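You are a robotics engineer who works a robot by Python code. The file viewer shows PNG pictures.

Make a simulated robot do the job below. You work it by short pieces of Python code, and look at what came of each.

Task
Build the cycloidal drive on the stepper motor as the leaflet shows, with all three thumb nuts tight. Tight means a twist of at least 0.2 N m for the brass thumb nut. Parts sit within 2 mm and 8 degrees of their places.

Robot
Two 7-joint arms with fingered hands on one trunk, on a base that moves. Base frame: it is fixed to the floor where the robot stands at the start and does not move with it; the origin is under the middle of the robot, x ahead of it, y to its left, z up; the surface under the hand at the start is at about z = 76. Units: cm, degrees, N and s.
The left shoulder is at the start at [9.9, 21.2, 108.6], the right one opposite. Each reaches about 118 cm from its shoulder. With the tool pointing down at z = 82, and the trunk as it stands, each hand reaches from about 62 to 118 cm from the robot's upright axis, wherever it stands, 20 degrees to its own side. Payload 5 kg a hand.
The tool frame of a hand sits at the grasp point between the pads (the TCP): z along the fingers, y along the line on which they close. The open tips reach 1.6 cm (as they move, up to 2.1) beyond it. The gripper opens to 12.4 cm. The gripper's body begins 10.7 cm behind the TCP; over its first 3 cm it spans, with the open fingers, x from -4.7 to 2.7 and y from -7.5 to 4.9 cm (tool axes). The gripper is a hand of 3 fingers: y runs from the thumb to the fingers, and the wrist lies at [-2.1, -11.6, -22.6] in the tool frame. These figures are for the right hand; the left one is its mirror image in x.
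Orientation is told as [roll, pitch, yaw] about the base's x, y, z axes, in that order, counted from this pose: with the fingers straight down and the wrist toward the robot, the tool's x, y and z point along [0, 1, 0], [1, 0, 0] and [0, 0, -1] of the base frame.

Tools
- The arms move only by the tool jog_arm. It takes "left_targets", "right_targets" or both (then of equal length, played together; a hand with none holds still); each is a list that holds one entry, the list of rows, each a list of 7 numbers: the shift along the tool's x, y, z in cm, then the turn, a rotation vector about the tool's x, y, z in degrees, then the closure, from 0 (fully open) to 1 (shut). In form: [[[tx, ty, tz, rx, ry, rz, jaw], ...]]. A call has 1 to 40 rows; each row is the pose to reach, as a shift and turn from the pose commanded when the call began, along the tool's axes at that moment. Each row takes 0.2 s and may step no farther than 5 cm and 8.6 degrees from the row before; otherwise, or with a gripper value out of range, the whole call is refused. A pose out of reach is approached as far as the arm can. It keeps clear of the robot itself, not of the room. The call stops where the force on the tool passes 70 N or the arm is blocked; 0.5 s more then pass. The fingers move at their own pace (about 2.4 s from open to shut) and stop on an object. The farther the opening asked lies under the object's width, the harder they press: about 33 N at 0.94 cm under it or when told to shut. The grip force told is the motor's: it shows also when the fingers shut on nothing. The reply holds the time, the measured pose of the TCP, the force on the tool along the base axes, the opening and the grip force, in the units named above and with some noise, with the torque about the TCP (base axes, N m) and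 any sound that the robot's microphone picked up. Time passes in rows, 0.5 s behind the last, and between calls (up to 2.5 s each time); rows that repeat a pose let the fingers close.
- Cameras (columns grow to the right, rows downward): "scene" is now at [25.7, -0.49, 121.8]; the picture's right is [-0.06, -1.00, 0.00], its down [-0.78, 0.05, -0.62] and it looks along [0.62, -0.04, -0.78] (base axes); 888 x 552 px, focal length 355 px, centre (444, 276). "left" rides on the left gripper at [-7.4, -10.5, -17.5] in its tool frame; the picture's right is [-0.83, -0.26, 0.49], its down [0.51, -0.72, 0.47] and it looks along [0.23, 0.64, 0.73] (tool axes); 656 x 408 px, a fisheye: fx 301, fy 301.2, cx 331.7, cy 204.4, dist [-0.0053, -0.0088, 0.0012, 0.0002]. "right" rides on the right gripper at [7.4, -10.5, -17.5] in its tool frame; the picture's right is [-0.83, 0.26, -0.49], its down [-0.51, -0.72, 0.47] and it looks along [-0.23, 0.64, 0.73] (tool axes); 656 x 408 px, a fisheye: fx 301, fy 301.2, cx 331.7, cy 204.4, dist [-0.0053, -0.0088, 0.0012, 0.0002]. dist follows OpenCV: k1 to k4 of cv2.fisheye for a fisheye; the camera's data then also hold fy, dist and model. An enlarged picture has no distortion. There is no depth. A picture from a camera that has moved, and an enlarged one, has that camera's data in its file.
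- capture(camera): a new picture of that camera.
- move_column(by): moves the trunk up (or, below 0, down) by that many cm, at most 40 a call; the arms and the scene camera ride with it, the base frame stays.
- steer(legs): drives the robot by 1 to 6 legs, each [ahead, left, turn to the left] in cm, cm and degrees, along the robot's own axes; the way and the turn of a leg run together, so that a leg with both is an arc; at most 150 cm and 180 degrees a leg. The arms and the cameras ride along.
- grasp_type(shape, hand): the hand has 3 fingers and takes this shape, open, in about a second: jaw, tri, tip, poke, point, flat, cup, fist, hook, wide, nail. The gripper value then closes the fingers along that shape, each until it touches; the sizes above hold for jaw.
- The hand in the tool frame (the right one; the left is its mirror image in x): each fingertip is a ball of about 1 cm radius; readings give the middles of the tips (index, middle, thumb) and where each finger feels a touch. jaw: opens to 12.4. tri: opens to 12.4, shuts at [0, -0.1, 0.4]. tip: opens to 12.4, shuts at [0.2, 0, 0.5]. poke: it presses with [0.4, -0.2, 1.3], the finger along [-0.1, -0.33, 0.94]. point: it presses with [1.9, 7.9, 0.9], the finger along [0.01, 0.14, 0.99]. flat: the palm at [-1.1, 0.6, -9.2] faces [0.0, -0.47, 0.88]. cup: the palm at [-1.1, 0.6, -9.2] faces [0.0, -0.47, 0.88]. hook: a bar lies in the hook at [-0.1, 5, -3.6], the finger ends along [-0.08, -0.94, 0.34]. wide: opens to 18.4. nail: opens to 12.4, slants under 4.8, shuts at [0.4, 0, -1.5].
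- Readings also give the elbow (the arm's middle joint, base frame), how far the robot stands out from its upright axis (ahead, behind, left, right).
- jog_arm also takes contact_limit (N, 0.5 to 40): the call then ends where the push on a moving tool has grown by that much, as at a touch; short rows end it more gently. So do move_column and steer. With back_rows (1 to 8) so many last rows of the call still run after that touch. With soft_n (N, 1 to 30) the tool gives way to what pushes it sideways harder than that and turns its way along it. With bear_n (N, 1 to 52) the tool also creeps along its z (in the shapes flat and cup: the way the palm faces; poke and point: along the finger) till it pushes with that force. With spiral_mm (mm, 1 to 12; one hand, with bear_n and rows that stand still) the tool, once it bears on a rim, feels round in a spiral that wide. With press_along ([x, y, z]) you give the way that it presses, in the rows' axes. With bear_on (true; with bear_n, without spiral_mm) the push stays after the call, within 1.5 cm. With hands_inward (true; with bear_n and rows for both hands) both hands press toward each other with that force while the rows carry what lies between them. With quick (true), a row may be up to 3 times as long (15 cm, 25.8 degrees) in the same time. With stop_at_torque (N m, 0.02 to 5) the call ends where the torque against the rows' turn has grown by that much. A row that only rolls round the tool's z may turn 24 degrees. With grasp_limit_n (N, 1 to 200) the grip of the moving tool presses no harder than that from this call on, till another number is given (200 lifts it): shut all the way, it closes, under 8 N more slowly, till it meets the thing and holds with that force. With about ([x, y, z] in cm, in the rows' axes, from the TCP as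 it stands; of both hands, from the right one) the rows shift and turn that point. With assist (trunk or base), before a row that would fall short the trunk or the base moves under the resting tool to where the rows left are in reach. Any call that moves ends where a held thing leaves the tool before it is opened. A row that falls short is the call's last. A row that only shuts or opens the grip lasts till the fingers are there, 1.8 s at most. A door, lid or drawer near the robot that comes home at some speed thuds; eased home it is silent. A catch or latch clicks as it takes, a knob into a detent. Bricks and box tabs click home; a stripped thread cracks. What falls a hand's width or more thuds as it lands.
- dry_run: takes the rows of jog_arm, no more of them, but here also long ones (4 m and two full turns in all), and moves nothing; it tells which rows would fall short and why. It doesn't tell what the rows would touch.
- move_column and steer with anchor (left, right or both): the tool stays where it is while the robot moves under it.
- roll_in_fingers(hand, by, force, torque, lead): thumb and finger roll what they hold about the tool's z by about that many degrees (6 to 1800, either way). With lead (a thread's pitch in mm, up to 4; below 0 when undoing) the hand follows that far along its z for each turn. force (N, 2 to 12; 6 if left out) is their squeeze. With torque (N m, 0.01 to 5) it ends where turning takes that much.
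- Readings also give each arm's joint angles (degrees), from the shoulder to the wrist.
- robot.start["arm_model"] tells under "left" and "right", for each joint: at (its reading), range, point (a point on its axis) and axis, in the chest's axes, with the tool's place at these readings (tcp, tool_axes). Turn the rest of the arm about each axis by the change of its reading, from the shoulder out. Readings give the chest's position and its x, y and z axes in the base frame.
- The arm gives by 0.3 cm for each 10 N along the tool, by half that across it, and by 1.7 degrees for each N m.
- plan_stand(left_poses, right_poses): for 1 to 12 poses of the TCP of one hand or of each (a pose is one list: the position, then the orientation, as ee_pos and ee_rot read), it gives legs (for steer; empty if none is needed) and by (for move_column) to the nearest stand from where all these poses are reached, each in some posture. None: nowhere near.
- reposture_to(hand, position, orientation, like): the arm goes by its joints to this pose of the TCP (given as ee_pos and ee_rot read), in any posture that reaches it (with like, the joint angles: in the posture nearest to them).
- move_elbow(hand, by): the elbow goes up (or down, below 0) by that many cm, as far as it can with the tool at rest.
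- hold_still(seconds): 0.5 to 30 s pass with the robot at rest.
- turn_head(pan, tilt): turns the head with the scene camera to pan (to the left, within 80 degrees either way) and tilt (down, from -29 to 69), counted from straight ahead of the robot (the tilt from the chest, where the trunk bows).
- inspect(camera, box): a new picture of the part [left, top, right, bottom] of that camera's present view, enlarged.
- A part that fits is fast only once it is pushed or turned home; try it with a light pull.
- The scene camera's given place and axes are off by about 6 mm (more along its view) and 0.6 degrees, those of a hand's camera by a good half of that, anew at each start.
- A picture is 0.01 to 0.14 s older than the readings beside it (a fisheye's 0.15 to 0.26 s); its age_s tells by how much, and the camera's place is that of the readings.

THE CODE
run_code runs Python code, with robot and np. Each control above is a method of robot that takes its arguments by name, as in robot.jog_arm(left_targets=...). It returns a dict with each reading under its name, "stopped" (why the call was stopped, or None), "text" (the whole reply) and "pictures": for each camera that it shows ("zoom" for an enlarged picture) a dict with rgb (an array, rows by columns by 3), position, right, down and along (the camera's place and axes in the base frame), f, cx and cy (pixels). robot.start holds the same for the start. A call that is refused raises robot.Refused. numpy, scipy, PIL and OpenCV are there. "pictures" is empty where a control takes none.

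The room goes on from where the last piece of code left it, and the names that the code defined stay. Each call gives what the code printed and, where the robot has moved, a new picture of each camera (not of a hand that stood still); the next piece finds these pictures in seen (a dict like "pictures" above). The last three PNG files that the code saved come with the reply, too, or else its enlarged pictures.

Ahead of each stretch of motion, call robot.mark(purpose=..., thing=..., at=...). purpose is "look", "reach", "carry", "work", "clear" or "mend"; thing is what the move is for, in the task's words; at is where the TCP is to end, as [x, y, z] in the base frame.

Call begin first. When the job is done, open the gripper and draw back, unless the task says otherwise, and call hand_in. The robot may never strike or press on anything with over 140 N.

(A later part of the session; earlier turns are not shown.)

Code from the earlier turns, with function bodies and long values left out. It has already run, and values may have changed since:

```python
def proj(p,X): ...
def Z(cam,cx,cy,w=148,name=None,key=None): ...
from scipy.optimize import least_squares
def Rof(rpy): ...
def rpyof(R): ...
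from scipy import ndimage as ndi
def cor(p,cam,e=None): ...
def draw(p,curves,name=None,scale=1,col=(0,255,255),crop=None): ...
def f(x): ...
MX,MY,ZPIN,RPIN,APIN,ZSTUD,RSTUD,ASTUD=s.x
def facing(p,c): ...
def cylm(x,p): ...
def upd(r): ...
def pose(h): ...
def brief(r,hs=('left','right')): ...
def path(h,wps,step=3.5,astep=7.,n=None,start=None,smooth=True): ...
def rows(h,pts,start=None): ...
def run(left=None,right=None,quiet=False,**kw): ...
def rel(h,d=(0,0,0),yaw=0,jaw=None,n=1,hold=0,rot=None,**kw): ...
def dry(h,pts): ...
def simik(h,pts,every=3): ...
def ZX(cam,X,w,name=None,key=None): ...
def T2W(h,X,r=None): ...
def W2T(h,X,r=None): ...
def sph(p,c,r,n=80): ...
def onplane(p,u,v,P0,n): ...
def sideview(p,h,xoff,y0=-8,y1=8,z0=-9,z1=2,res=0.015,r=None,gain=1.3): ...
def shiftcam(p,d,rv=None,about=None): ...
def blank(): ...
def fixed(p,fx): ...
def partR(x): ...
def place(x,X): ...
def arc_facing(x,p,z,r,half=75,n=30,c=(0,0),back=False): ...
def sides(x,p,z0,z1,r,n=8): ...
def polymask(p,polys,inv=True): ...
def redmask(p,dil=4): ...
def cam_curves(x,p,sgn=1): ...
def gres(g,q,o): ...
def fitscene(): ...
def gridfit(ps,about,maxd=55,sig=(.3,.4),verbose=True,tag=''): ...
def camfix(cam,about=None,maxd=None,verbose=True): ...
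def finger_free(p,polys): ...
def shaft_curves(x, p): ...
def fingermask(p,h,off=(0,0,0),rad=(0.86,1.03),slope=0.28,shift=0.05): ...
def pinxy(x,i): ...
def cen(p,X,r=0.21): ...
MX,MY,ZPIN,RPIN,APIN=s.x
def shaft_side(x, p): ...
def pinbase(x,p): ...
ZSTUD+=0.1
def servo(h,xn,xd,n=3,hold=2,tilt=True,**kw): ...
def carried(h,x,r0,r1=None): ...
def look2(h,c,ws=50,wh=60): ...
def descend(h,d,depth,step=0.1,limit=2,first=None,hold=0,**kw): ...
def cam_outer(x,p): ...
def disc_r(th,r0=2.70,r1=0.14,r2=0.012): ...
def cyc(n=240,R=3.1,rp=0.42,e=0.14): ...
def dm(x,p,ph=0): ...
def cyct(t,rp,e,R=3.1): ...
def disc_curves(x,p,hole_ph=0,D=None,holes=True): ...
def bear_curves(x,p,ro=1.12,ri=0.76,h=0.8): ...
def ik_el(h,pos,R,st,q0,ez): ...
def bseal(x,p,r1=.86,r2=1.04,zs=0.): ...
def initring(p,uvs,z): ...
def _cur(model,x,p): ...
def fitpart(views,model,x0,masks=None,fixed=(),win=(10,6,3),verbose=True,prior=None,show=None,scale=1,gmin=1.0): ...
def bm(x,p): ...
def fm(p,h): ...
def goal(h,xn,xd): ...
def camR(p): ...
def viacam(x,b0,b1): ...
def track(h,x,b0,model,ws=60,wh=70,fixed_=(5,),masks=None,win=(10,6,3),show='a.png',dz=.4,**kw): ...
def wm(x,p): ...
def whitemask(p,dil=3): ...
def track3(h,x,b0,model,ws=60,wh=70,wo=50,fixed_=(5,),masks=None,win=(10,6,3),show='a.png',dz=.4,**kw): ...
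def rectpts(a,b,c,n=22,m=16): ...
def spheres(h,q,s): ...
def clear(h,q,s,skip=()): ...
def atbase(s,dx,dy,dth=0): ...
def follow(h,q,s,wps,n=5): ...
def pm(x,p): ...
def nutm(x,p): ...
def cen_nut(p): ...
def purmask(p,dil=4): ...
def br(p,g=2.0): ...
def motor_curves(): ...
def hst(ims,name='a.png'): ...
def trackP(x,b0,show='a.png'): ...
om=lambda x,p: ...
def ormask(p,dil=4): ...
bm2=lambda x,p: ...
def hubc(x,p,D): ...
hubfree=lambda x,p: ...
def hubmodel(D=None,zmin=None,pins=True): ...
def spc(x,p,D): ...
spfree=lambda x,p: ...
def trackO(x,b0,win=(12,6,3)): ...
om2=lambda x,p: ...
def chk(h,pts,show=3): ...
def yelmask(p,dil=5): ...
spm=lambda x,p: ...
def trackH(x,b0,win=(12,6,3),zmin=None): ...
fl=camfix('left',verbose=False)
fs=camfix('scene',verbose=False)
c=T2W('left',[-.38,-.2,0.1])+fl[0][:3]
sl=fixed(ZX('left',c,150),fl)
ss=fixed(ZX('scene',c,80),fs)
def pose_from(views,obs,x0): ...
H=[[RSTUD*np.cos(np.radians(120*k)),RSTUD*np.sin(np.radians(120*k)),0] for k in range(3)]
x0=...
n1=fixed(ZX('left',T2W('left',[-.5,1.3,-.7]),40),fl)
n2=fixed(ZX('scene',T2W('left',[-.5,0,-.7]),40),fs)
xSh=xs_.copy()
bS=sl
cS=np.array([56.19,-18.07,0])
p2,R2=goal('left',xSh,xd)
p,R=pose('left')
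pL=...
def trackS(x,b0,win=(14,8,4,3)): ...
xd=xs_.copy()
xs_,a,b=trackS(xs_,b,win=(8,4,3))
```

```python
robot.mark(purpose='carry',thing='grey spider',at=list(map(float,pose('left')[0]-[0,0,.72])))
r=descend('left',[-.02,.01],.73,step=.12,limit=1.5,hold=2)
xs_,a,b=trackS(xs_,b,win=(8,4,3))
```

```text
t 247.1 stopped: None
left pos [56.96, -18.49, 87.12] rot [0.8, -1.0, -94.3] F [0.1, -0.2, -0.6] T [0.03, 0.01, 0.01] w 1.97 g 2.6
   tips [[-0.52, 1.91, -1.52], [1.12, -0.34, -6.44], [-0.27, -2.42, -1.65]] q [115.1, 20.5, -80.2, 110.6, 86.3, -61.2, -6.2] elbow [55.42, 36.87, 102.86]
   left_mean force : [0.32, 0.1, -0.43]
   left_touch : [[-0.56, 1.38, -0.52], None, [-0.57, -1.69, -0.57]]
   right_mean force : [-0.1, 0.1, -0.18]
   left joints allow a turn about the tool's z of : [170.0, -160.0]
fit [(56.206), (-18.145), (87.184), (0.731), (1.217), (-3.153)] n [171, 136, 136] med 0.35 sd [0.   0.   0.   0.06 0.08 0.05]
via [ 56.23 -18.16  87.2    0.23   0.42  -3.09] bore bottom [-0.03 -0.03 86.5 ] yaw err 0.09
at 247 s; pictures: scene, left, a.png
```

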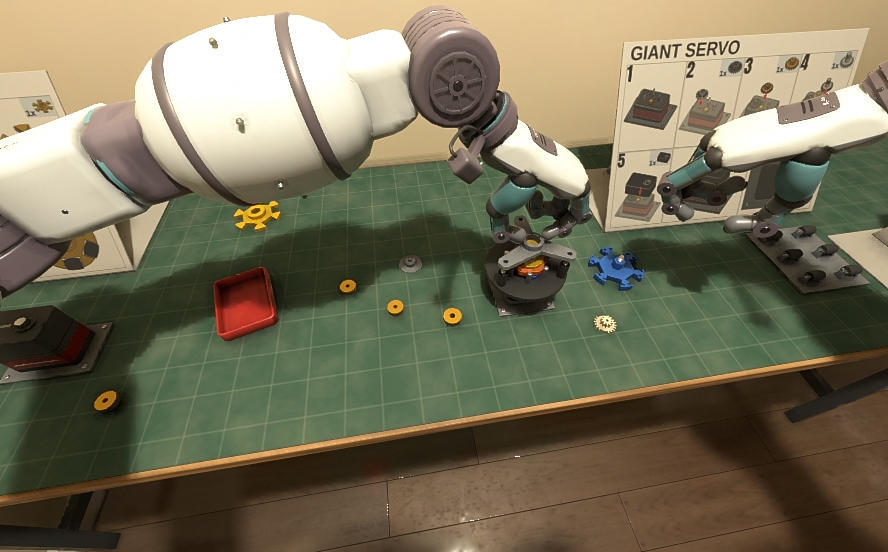

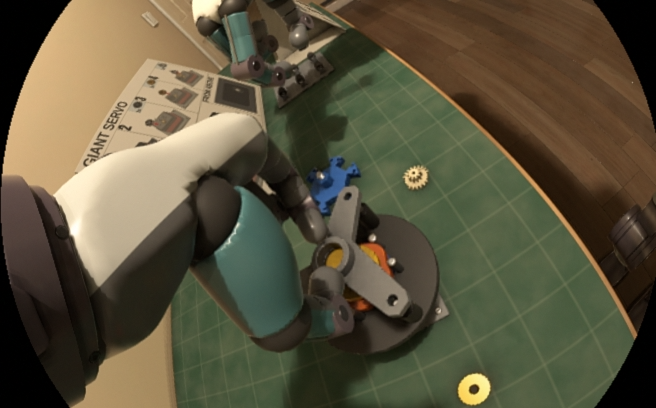

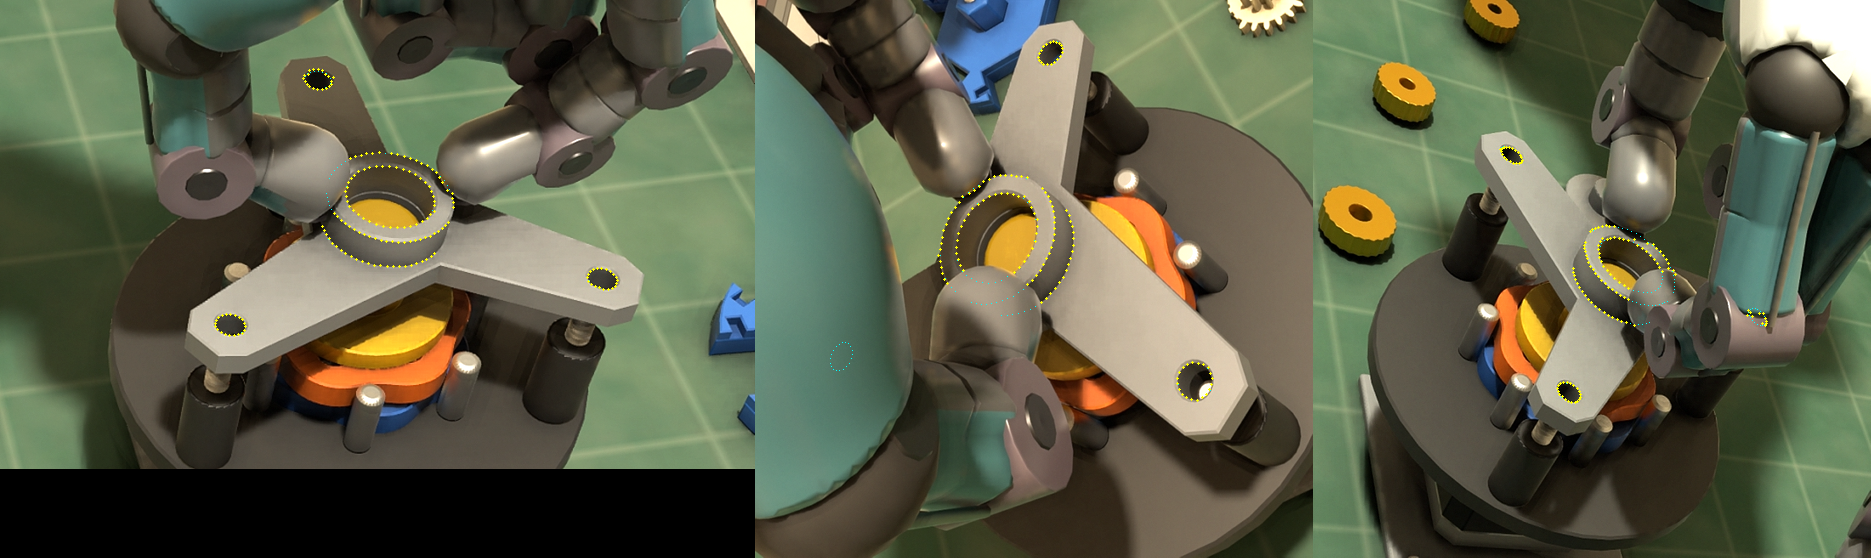

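```python
robot.mark(purpose='carry',thing='grey spider',at=list(map(float,pose('left')[0]-[0,0,1.15])))
r=descend('left',[0.0,.04],1.15,step=.12,limit=1.5,first=[.02,.1],hold=1)
xs_,a,b=trackS(xs_,b,win=(10,6,3))
```

```text
t 249.5 stopped: None
left pos [57.0, -18.33, 86.15] rot [0.8, -1.0, -94.3] F [0.1, -0.3, -0.7] T [0.01, -0.02, 0.0] w 1.91 g 2.9
   tips [[-0.52, 1.77, -1.41], [1.12, -0.34, -6.44], [-0.3, -2.29, -1.59]] q [114.3, 20.6, -80.6, 110.5, 85.5, -60.8, -6.6] elbow [55.02, 37.1, 102.65]
   left_touch : [[-0.64, 1.29, -0.5], None, [-0.59, -1.75, -0.6]]
   left joints allow a turn about the tool's z of : [170.0, -160.0]
fit [(56.24), (-18.086), (86.083), (0.174), (1.789), (-3.22)] n [144, 122, 125] med 0.58 sd [0.   0.   0.01 0.1  0.13 0.07]
via [ 56.35 -18.1   86.17   0.71   1.21  -3.14] bore bottom [ 0.    0.02 85.4 ] yaw err 0.02
at 250 s; pictures: scene, left, a.png
```

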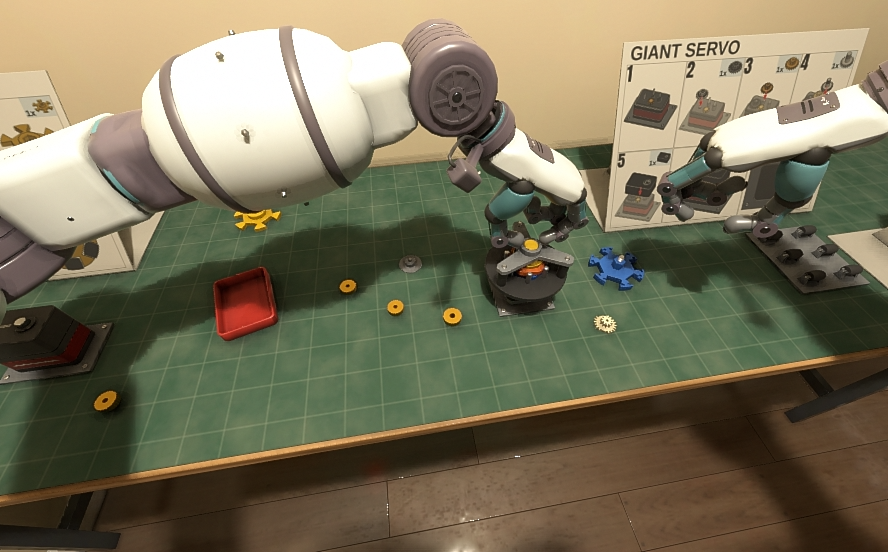

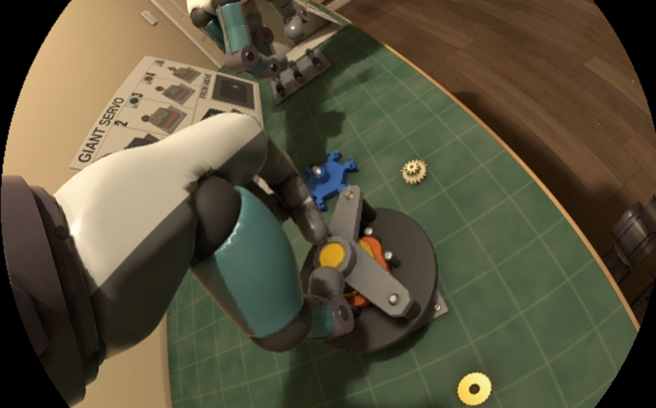

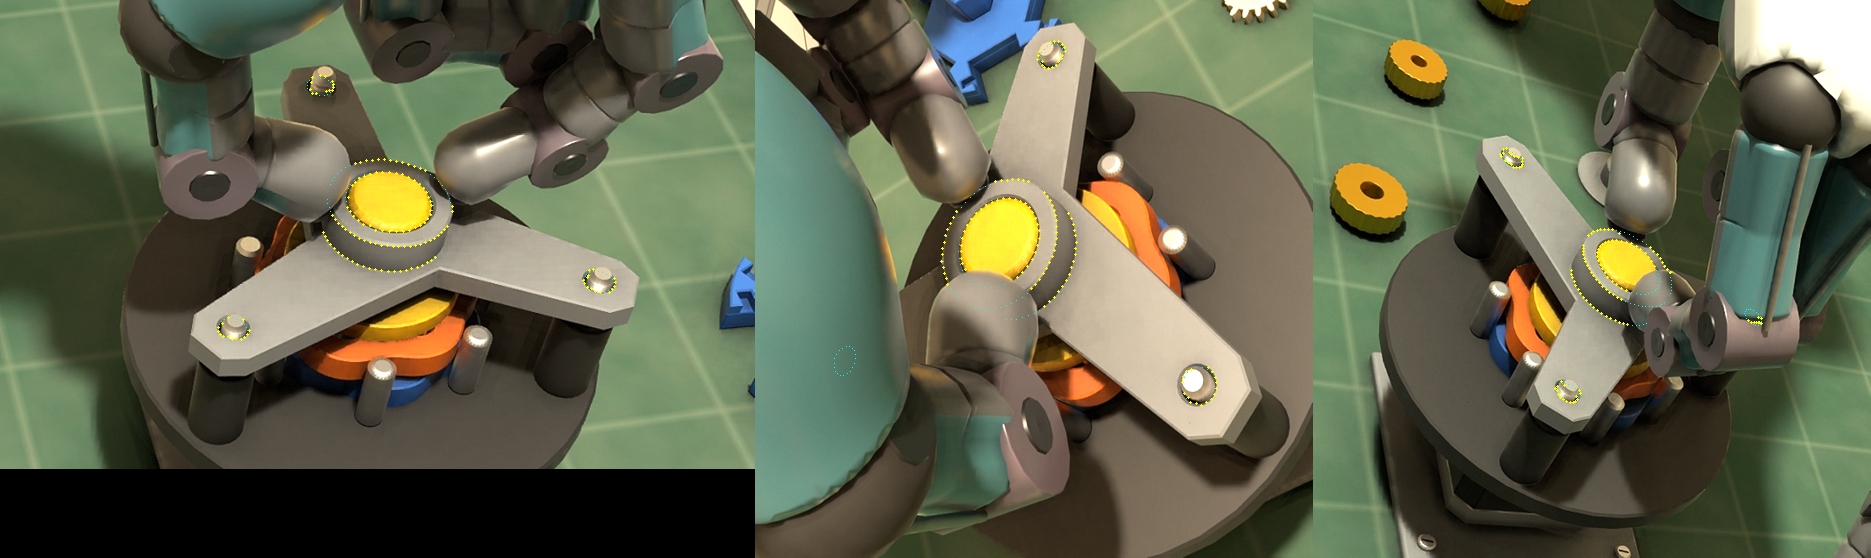

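```python
fs=camfix('scene',verbose=False); fx=camfix('right',verbose=False)
NUT={}; ims=[]
for k,c in (('A',(56.7,1.9)),('C',(62.36,9.08)),('D',(50.5,40.8)),('big',(53.3,-6.2))):
    vs=[fixed(ZX('scene',[*c,77],55),fs)]
    if k!='D': vs.append(fixed(ZX('right',[*c,77],45),fx))
    x0=np.r_[c,77.39,0,0,0,1.2,.345,.9]
    x=fitpart(vs,nutm,x0,fixed=(3,4,5) if k!='D' else (2,3,4,5),win=(25,12,6,3)); NUT[k]=x
    ims.append(draw(vs[0],nutm(x,vs[0]))[60:500,220:670])
hst(ims)
```

```text
fit [(56.669), (2.078), (77.387), (0.0), (0.0), (0.0), (1.215), (0.354), (1.221)] n [103, 108] med 0.76 sd [0.   0.   0.01 0.   0.   0.01]
fit [(62.355), (9.086), (77.391), (0.0), (0.0), (0.0), (1.222), (0.349), (0.888)] n [111, 114] med 0.59 sd [0.01 0.   0.01 0.   0.   0.01]
fit [(50.5), (40.837), (77.39), (0.0), (0.0), (0.0), (1.22), (0.345), (0.889)] n [95] med 1.06 sd [0.   0.   0.   0.   0.01]
fit [(53.145), (-6.149), (77.396), (0.0), (0.0), (0.0), (1.359), (0.451), (0.018)] n [110, 114] med 0.71 sd [0.   0.   0.01 0.   0.   0.01]
at 250 s; pictures: a.png
```

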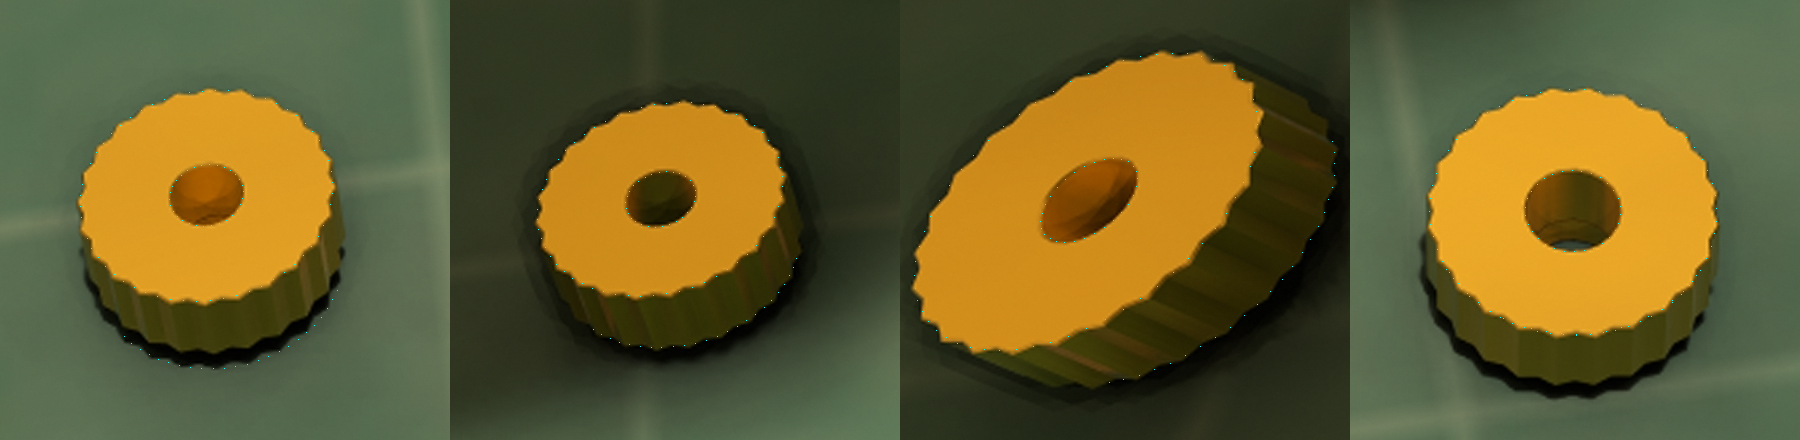

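```python
p,R=pose('left')
robot.mark(purpose='clear',thing='grey spider',at=list(map(float,p+[0,0,3])))
pts=[(p+[0,0,-.1],R,.77),(p+[0,0,-.1],R,.73),(p+[0,0,-.05],R,.73),(p+[0,0,.5],R,.73),(p+[0,0,1.8],R,.73),(p+[0,.3,3],R,.73)]
r=run(left=pts,quiet=True)
RN=Rof([0,0,-90]); tN=np.r_[NUT['C'][:2],0]-RN@np.array([-.40,-.15,0])
pL=path('left',[((58.5,-11,90.5),RN,.73),((61.5,3,86),RN,.73),(tN+[-.1,-.6,80],RN,.73),(tN+[0,0,77.3],RN,.73)],step=3.5)
chk('left',pL,4)
robot.mark(purpose='reach',thing='first brass thumb nut',at=list(map(float,tN+[0,0,77.3])))
r=run(left=pL+[pL[-1]]*2)
fs=camfix('scene',verbose=False); fx=camfix('right',verbose=False); fl=camfix('left')
a=fixed(ZX('scene',[MX,MY,85.5],130),fs); c=fixed(ZX('right',[MX,MY,85.5],130),fx)
spm2=lambda x,p: spm(x,p)[2:4]+[place(x,arc_facing(x,p,-.03,.345,80,14,c=h_[:2])) for h_ in H]
xSs=fitpart([br(a,1.3),br(c,1.5)],spm2,[MX,MY,85.73,0,0,ASTUD],win=(8,4,3),show='a.png')
bl=fixed(ZX('left',NUT['C'][:3],80),fl)
x=fitpart([bl],nutm,NUT['C'],[fm(bl,'left')],fixed=(2,3,4,5,6,7,8),show='b.png'); print('nut in tool',W2T('left',x[:3]-fl[0][:3]),'raw',W2T('left',x[:3]))
```

```text
0 [ 57.29 -16.64  89.4 ] [117.  23. -79. 112.  88. -62.  -6.] 0.0 elbow [ 55.  39. 104.] (9.0, 'hand-motor')
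4 [59.84 -4.74 88.49] [115.  36. -77. 116.  93. -63. -12.] 0.0 elbow [ 50.  49. 104.] (9.6, 'hand-motor')
8 [62.11  5.81 82.84] [109.  48. -77. 116.  96. -62. -26.] 0.0 elbow [ 44.  56. 102.] (11.1, 'fore-box')
11 [62.75  8.94 77.3 ] [105.  50. -78. 114.  95. -59. -33.] 0.0 elbow [ 41.  58. 100.] (6.7, 'hand-table')
min (6.7, 'hand-table') 12
t 254.8 stopped: None
left pos [63.13, 9.21, 77.58] rot [0.2, 0.4, -90.1] F [0.7, -0.3, -1.1] T [0.0, -0.02, -0.01] w 3.22 g 0.0
   tips [[-0.43, 2.63, -1.4], [1.18, -0.45, -5.68], [-0.24, -2.81, -1.6]] q [103.8, 50.1, -77.1, 113.4, 95.2, -60.1, -33.3] elbow [41.34, 57.98, 99.5]
   left_mean force : [0.25, 0.04, 0.01]
   right_mean force : [0.05, -0.17, -0.05]
   left joints allow a turn about the tool's z of : [160.0, -170.0]
left fix [-0.14  0.27  0.06 -0.    0.11 -0.07] n 101 med 0.19 sd [0.   0.   0.   0.01 0.01 0.01]
fit [(56.193), (-18.059), (85.734), (0.06), (0.088), (-3.196)] n [96, 93] med 0.26 sd [0.01 0.   0.01 0.11 0.1  0.08]
fit [(62.35), (9.085), (77.391), (0.0), (0.0), (0.0), (1.222), (0.349), (0.888)] n [105] med 0.99 sd [0. 0.]
nut in tool [-0.64  0.4   0.25] raw [-0.78  0.13  0.19]
at 255 s; pictures: scene, left, a.png, b.png
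```

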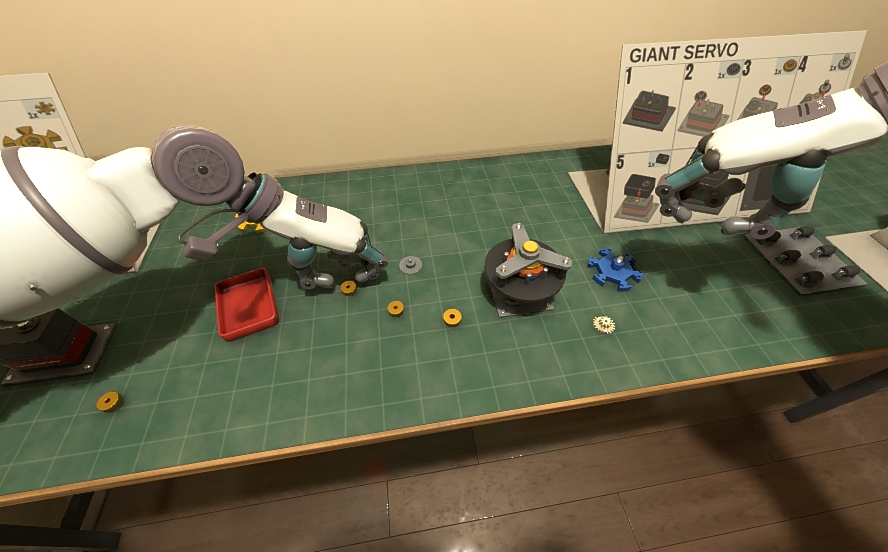

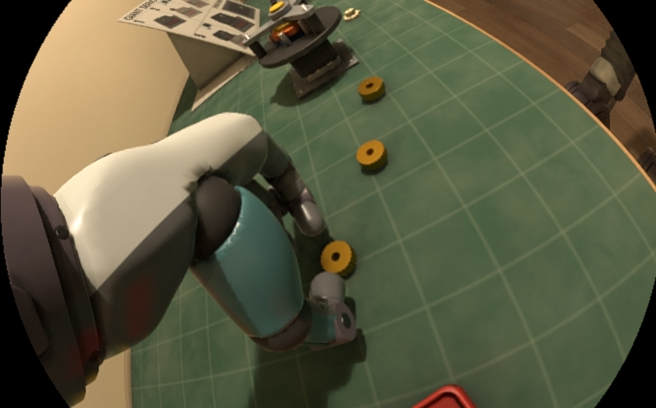

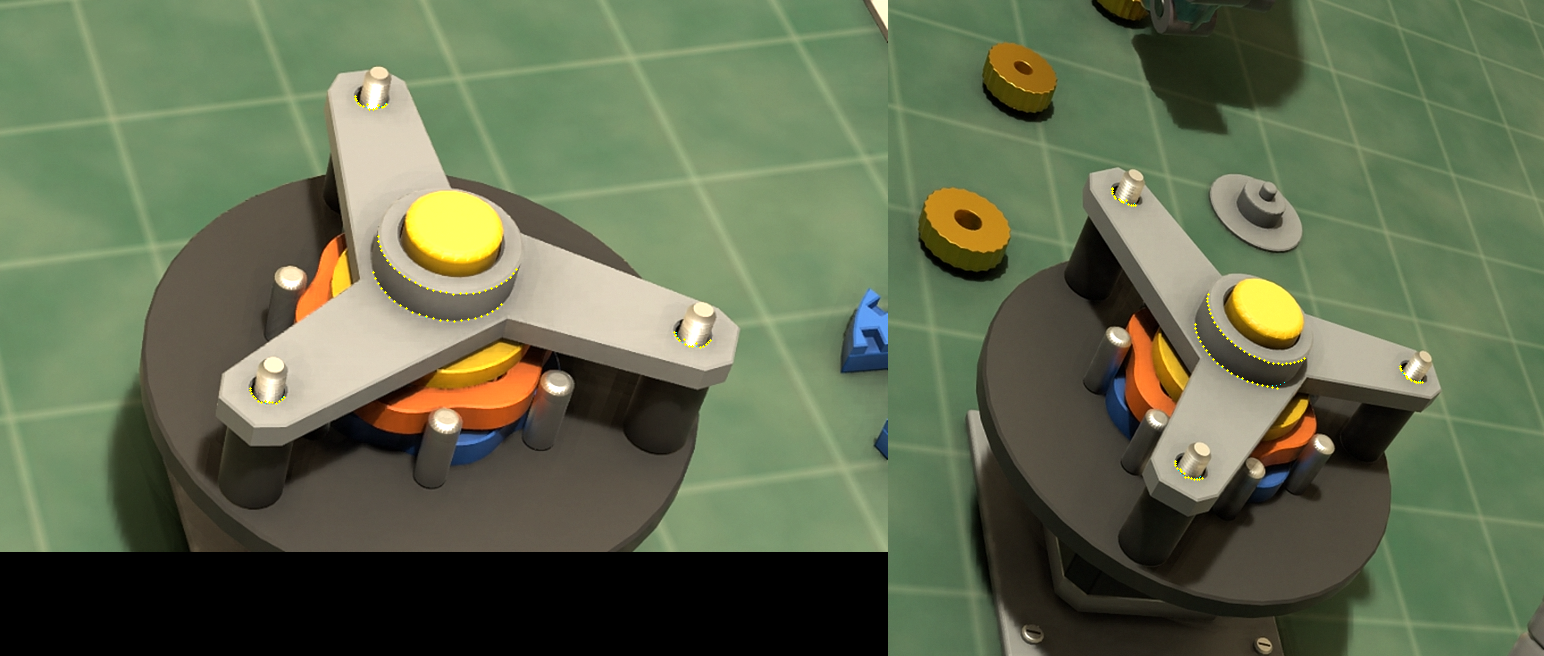

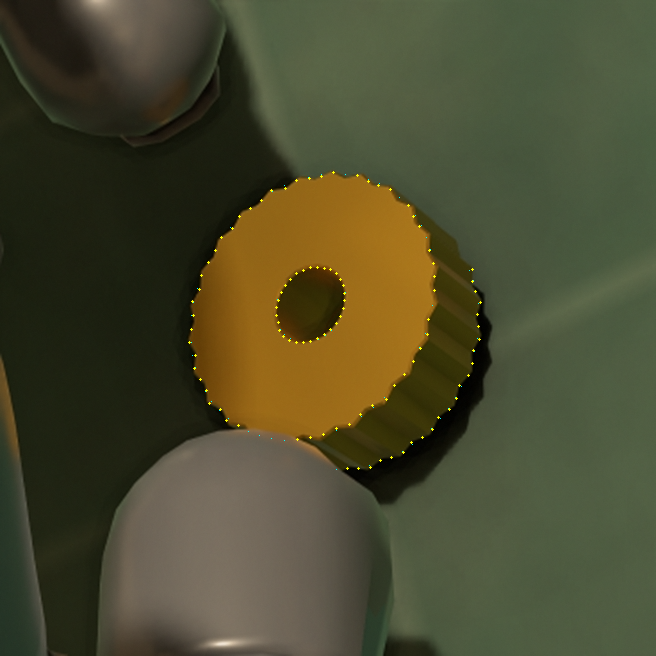

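```python
def nut_in_tool(h,xw,show='b.png',free=False):
    f=camfix(h,verbose=False); b=fixed(ZX(h,xw[:3]-[0,0,.4],80),f); fs=camfix('scene',verbose=False); a=fixed(ZX('scene',xw[:3]-[0,0,.4],55),fs)
    x=fitpart([a,b],nutm,xw,[fm(a,h),fm(b,h)],fixed=(5,6,7,8) if free else (2,3,4,5,6,7,8),win=(14,8,4,3),show=show)
    e=W2T(h,x[:3]-f[0][:3]); print('nut in tool',e.round(2),'raw',W2T(h,x[:3]).round(2)); return x,e,a,b
p,R=pose('left'); d=R@np.array([-.27,.36,0])
r=run(left=[(p+d-[0,0,z],R,.73) for z in (.3,.8,1.3,1.65,1.85,1.97,2.05)],contact_limit=2)
NUT['C'][6:]=[1.22,.348,.89]
x,e,a,b=nut_in_tool('left',NUT['C'])
```

```text
t 256.7 stopped: stopped in row 7 (left hand): the force on the tool changed by as much as was asked; the commanded pose now lies on the row's line, as far along as the tool got
left pos [62.65, 8.58, 75.57] rot [0.2, 0.4, -90.1] F [0.5, -0.9, 0.7] T [0.0, 0.0, 0.02] w 3.34 g 0.0
   tips [[-0.44, 2.7, -1.4], [1.18, -0.45, -5.68], [-0.24, -2.81, -1.6]] q [103.1, 49.6, -78.6, 113.5, 93.7, -58.4, -33.0] elbow [41.46, 57.85, 98.59]
   left joints allow a turn about the tool's z of : [160.0, -170.0]
   stopped in row 7 (left hand) : the force on the tool changed by as much as was asked; the commanded pose now lies on the row's line, as far along as the tool got
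fit [(62.352), (9.083), (77.391), (0.0), (0.0), (0.0), (1.22), (0.348), (0.89)] n [102, 94] med 0.99 sd [0. 0.]
nut in tool [-0.19 -0.18 -1.9 ] raw [-0.29 -0.51 -1.82]
at 257 s; pictures: scene, left, b.png
```

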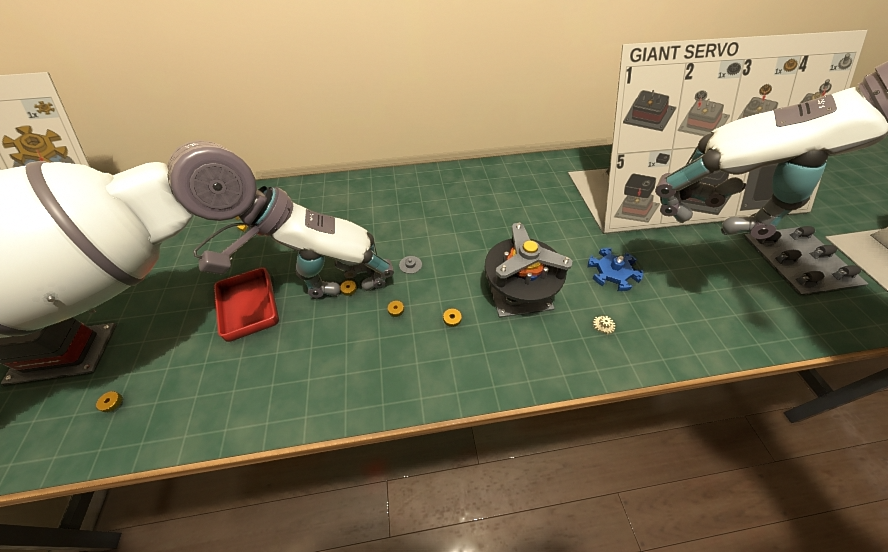

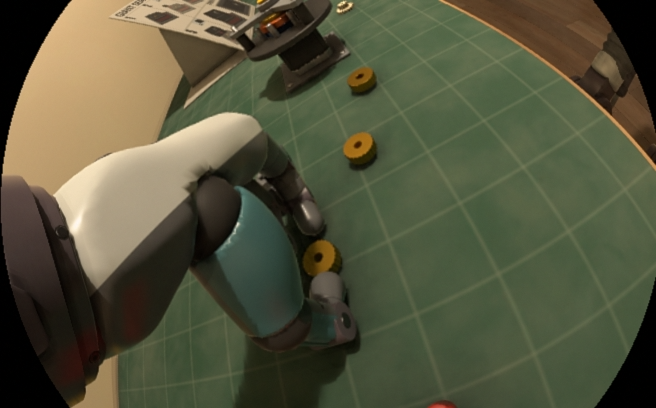

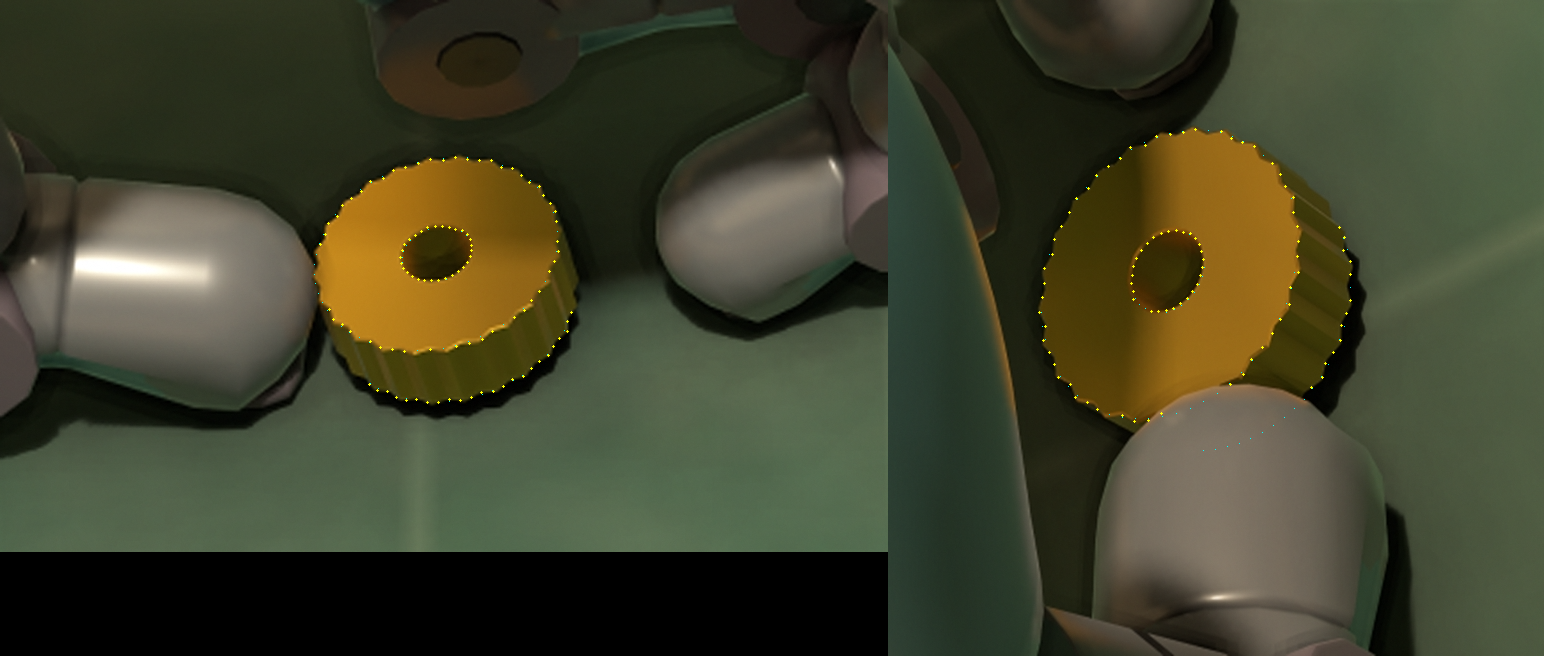

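```python
p,R=pose('left'); p=p+[.04,.13,.05]
r=run(left=[(p,R,.75)]+[(p,R,1)]*4,grasp_limit_n=7,quiet=True)
p,R=pose('left')
robot.mark(purpose='carry',thing='first brass thumb nut',at=list(map(float,p+[0,0,2])))
r=run(left=[(p+[0,0,z],R,1) for z in (.5,1.3,2,2,2)])
x0=NUT['C'].copy(); x0[:3]=T2W('left',[-.4,-.3,-1.8])+[-.1,.25,0]
xn,e,a,b=nut_in_tool('left',x0,free=True)
```

```text
t 260.1 stopped: None
left pos [62.8, 8.63, 77.76] rot [0.2, 0.4, -90.1] F [1.2, 0.3, -1.9] T [0.0, -0.01, 0.01] w 1.9 g 7.1
   tips [[-0.57, 1.75, -1.43], [1.23, -0.28, -7.06], [-0.22, -2.28, -1.74]] q [104.2, 49.8, -77.4, 113.9, 94.9, -59.9, -32.4] elbow [41.61, 57.89, 99.57]
   left_mean force : [-0.24, -0.28, -0.03]
   left_touch : [[-0.6, 1.13, -1.47], None, [-0.36, -1.36, -1.71]]
   right_mean force : [-0.01, 0.02, -0.32]
   left joints allow a turn about the tool's z of : [160.0, -170.0]
fit [(62.354), (8.883), (79.442), (2.035), (-0.173), (0.0), (1.22), (0.348), (0.89)] n [93, 68] med 1.15 sd [0.   0.   0.01 0.35 0.21]
nut in tool [-0.23  0.05 -1.72] raw [-0.44 -0.26 -1.68]
at 260 s; pictures: scene, left, b.png
```

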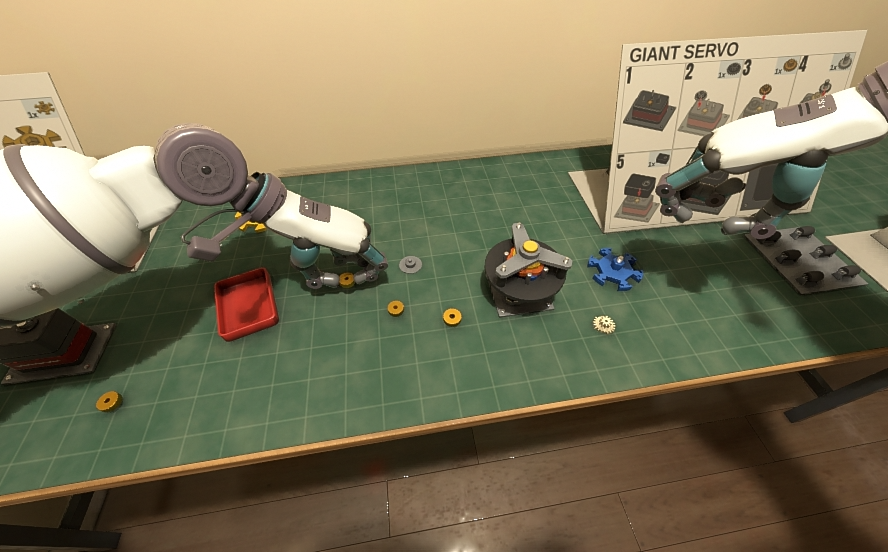

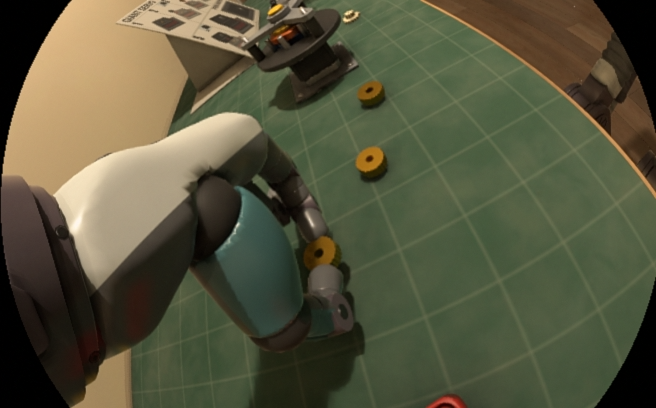

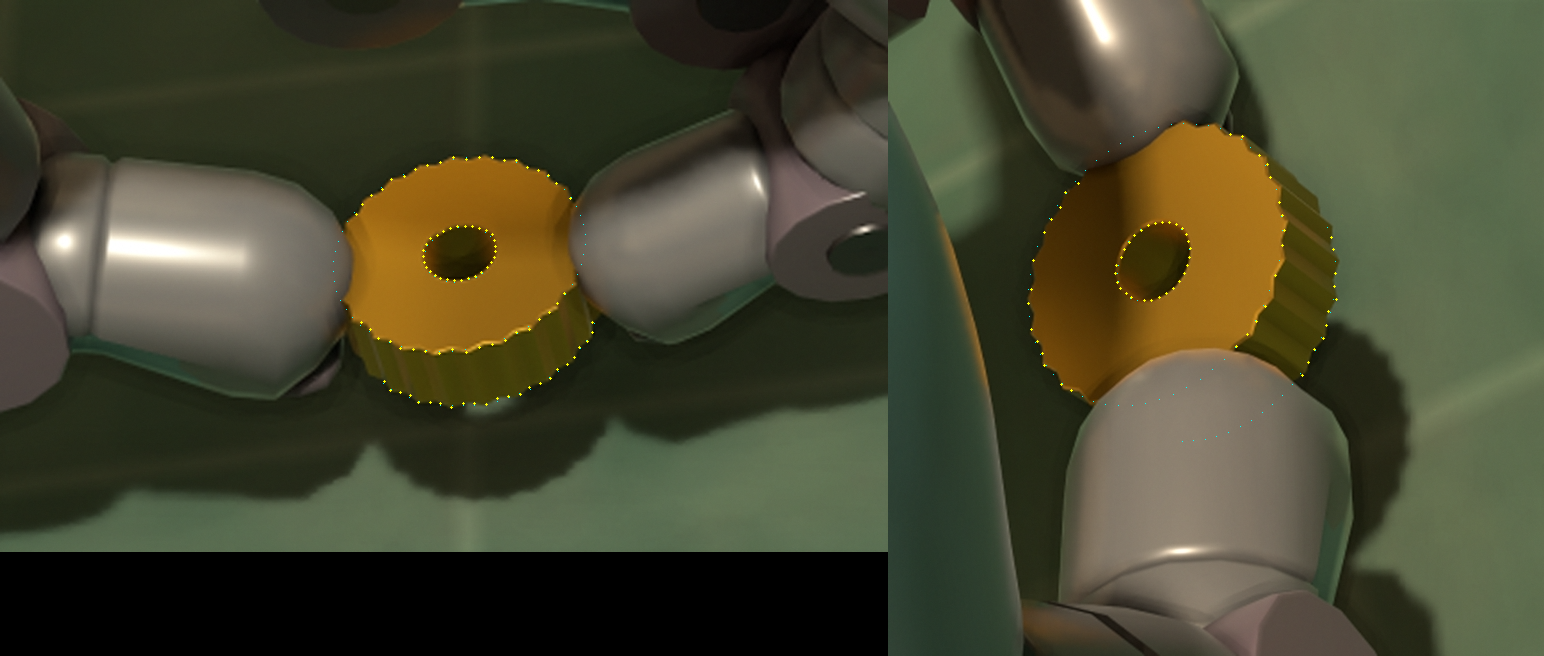

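```python
STUD=[np.array([MX+RSTUD*np.cos(np.radians(ASTUD+120*k)),MY+RSTUD*np.sin(np.radians(ASTUD+120*k)),0]) for k in range(3)]; print(STUD)
xd=xn.copy(); xd[:3]=STUD[0]+[0,0,88.5]; xd[3:6]=[0,0,-3]
p2,R2=goal('left',xn,xd); print(p2,rpyof(R2))
p,R=pose('left')
pL=path('left',[(p+[0,-2,4],R),((62.5,-7,89),R2),(p2+[.1,3,1.8],R2),(p2+[0,.3,.7],R2),(p2,R2)],step=3.3)
q=chk('left',pL,0)
robot.mark(purpose='carry',thing='first brass thumb nut',at=list(map(float,p2)))
r=run(left=pL+[pL[-1]]*2)
def trackN(h,x,b0,k,win=(14,8,4,3),other=True):
    o='left' if h=='right' else 'right'
    f=camfix(h,verbose=False); b1=fixed(cor(Z(h,330,260,60),h),f); xv=viacam(x,b0,b1) if b0 is not None else x; fs=camfix('scene',verbose=False); c=xv[:3]-[0,0,.9]
    vs=[fixed(ZX('scene',c,55),fs),fixed(ZX(h,c,80),f)]
    if other: vs.append(fixed(ZX(o,c,55),camfix(o,verbose=False)))
    x=fitpart([br(v,1.3) for v in vs],nutm,xv,[fm(v,h)&brass(v) for v in vs],fixed=(5,6,7,8),win=win,show='a.png',scale=.85)
    print('via',xv[:5].round(2),'bottom',(place(x,[0,0,-1.3])-STUD[k]-[0,0,ZSTUD]).round(3),'in tool',W2T(h,x[:3]-f[0][:3]).round(2))
    return x,vs[0],vs[1]
def brass(p,dil=4):
    im=p['rgb'].astype(float); m=(im[...,0]>2.2*im[...,2])&(im[...,1]>1.7*im[...,2])&(im[...,0]>.95*im[...,1])&(im[...,0]>20)
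    return ndi.binary_dilation(ndi.binary_opening(m,iterations=1),iterations=dil)
xn,a,b=trackN('left',xn,b,0)
```

```text
[array([ 61.42, -18.4 ,   0.  ]), array([ 53.87, -13.45,   0.  ]), array([ 53.36, -22.46,   0.  ])]
[ 61.85 -18.73  86.83] [  0.03  -1.64 -93.1 ]
min (6.1, 'hand-motor') 12
t 263.2 stopped: None
left pos [61.76, -18.55, 86.87] rot [0.0, -1.9, -93.2] F [-0.3, -0.4, -0.6] T [0.01, 0.03, 0.03] w 1.9 g 7.2
   tips [[-0.48, 1.76, -1.44], [1.23, -0.28, -7.06], [-0.22, -2.28, -1.74]] q [114.2, 19.9, -79.2, 103.7, 89.4, -61.0, -12.3] elbow [55.19, 36.47, 102.58]
   left_mean force : [0.11, -0.12, -0.45]
   left_touch : [[-0.42, 1.14, -1.67], None, [-0.3, -1.32, -1.7]]
   right_mean force : [-0.14, -0.08, -0.02]
   left joints allow a turn about the tool's z of : [160.0, -170.0]
fit [(61.39), (-18.24), (88.691), (0.236), (0.221), (-3.04), (1.22), (0.348), (0.89)] n [86, 76, 73] med 0.93 sd [0.   0.   0.   0.25 0.18]
via [ 61.38 -18.22  88.73  -0.08   0.07] bottom [-0.04  0.16  0.97] in tool [-0.21  0.11 -1.67]
at 263 s; pictures: scene, left, a.png
```

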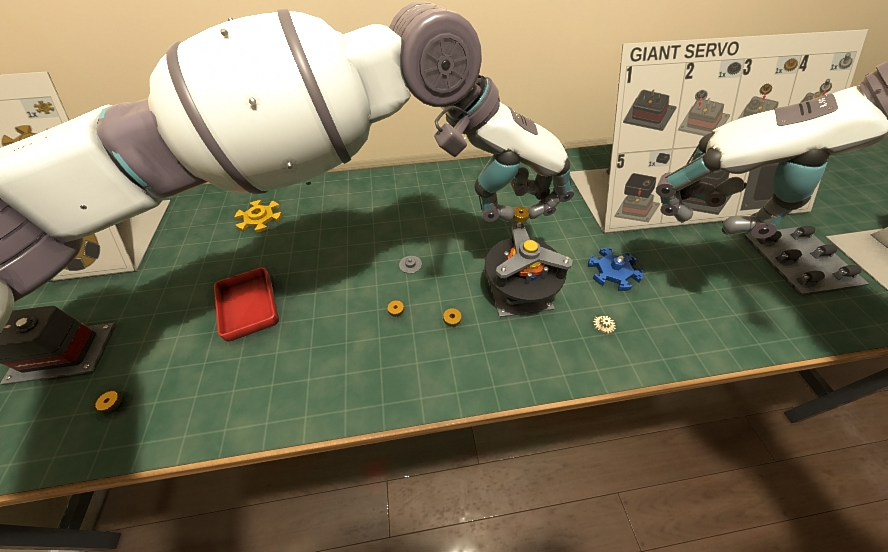

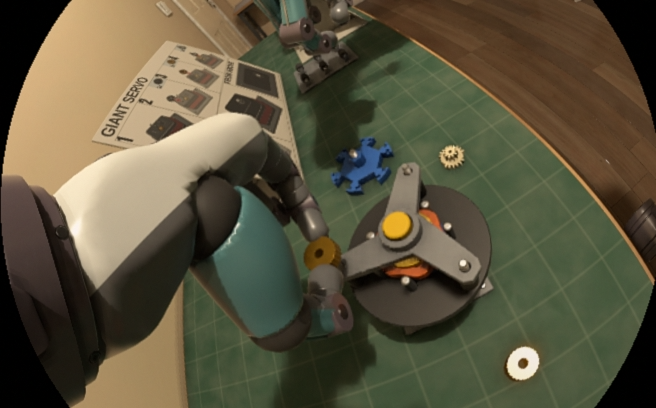

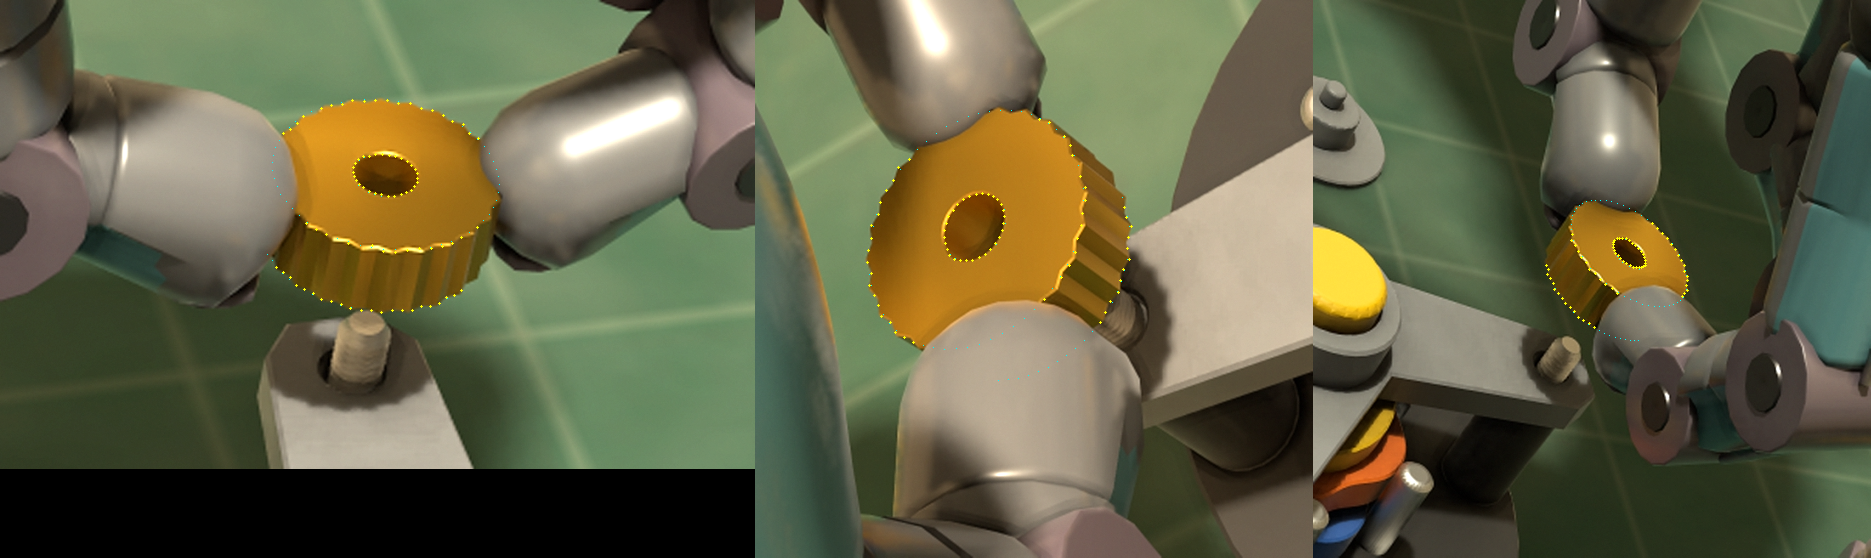

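```python
fs=camfix('scene',verbose=False); fx=camfix('right',verbose=False)
stm=lambda x,p:[place(x,c) for c in sides(x,p,-.15,-.5,.295,10)+[arc_facing(x,p,-.01,.21,70,14,back=True)]]
ims=[]
for k in range(3):
    c=STUD[k]+[0,0,ZSTUD]; vs=[fixed(ZX('scene',c,40),fs),fixed(ZX('right',c,40),fx)]
    x=fitpart(vs,stm,np.r_[c,0,0,0],fixed=(3,4,5),win=(8,5,3)); print(k,(x[:3]-c).round(3))
    ims+=[draw(v,stm(x,v),col=(255,0,255))[int(v['rgb'].shape[0]/2)-130:int(v['rgb'].shape[0]/2)+170,int(v['rgb'].shape[1]/2)-130:int(v['rgb'].shape[1]/2)+130] for v in vs]
hst(ims,'b.png')
robot.mark(purpose='carry',thing='first brass thumb nut',at=list(map(float,pose('left')[0]+[.03,-.15,-.78])))
r=rel('left',[.03,-.14,-.75],n=2,hold=2)
xn,a,b=trackN('left',xn,b,0,win=(8,4,3))
```

```text
fit [(61.402), (-18.413), (86.445), (0.0), (0.0), (0.0)] n [34, 34] med 0.23 sd [0. 0. 0.]
0 [-0.02 -0.02  0.02]
fit [(53.883), (-13.456), (86.443), (0.0), (0.0), (0.0)] n [34, 32] med 0.31 sd [0.   0.   0.01]
1 [ 0.01 -0.01  0.02]
fit [(53.353), (-22.446), (86.445), (0.0), (0.0), (0.0)] n [33, 33] med 0.28 sd [0.   0.   0.01]
2 [-0.01  0.02  0.02]
t 264.1 stopped: None
left pos [61.75, -18.76, 86.17] rot [0.0, -1.9, -93.2] F [0.5, -0.1, -0.9] T [-0.03, 0.0, 0.02] w 1.94 g 7.0
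   tips [[-0.48, 1.76, -1.44], [1.23, -0.28, -7.06], [-0.3, -2.27, -1.59]] q [113.6, 19.7, -79.5, 103.6, 88.8, -60.7, -12.4] elbow [55.26, 36.12, 102.0]
   left_mean force : [-0.22, -0.24, 0.25]
   left_touch : [[-0.54, 1.13, -1.47], None, [-0.31, -1.37, -1.61]]
   right_mean force : [0.09, -0.13, -0.5]
   left joints allow a turn about the tool's z of : [160.0, -170.0]
fit [(61.383), (-18.419), (87.94), (-2.75), (0.36), (-3.044), (1.22), (0.348), (0.89)] n [86, 76, 69] med 0.76 sd [0.   0.   0.   0.26 0.17]
via [ 61.36 -18.46  87.92   0.19   0.19] bottom [-0.05 -0.08  0.22] in tool [-0.28  0.01 -1.79]
at 264 s; pictures: scene, left, b.png, a.png
```

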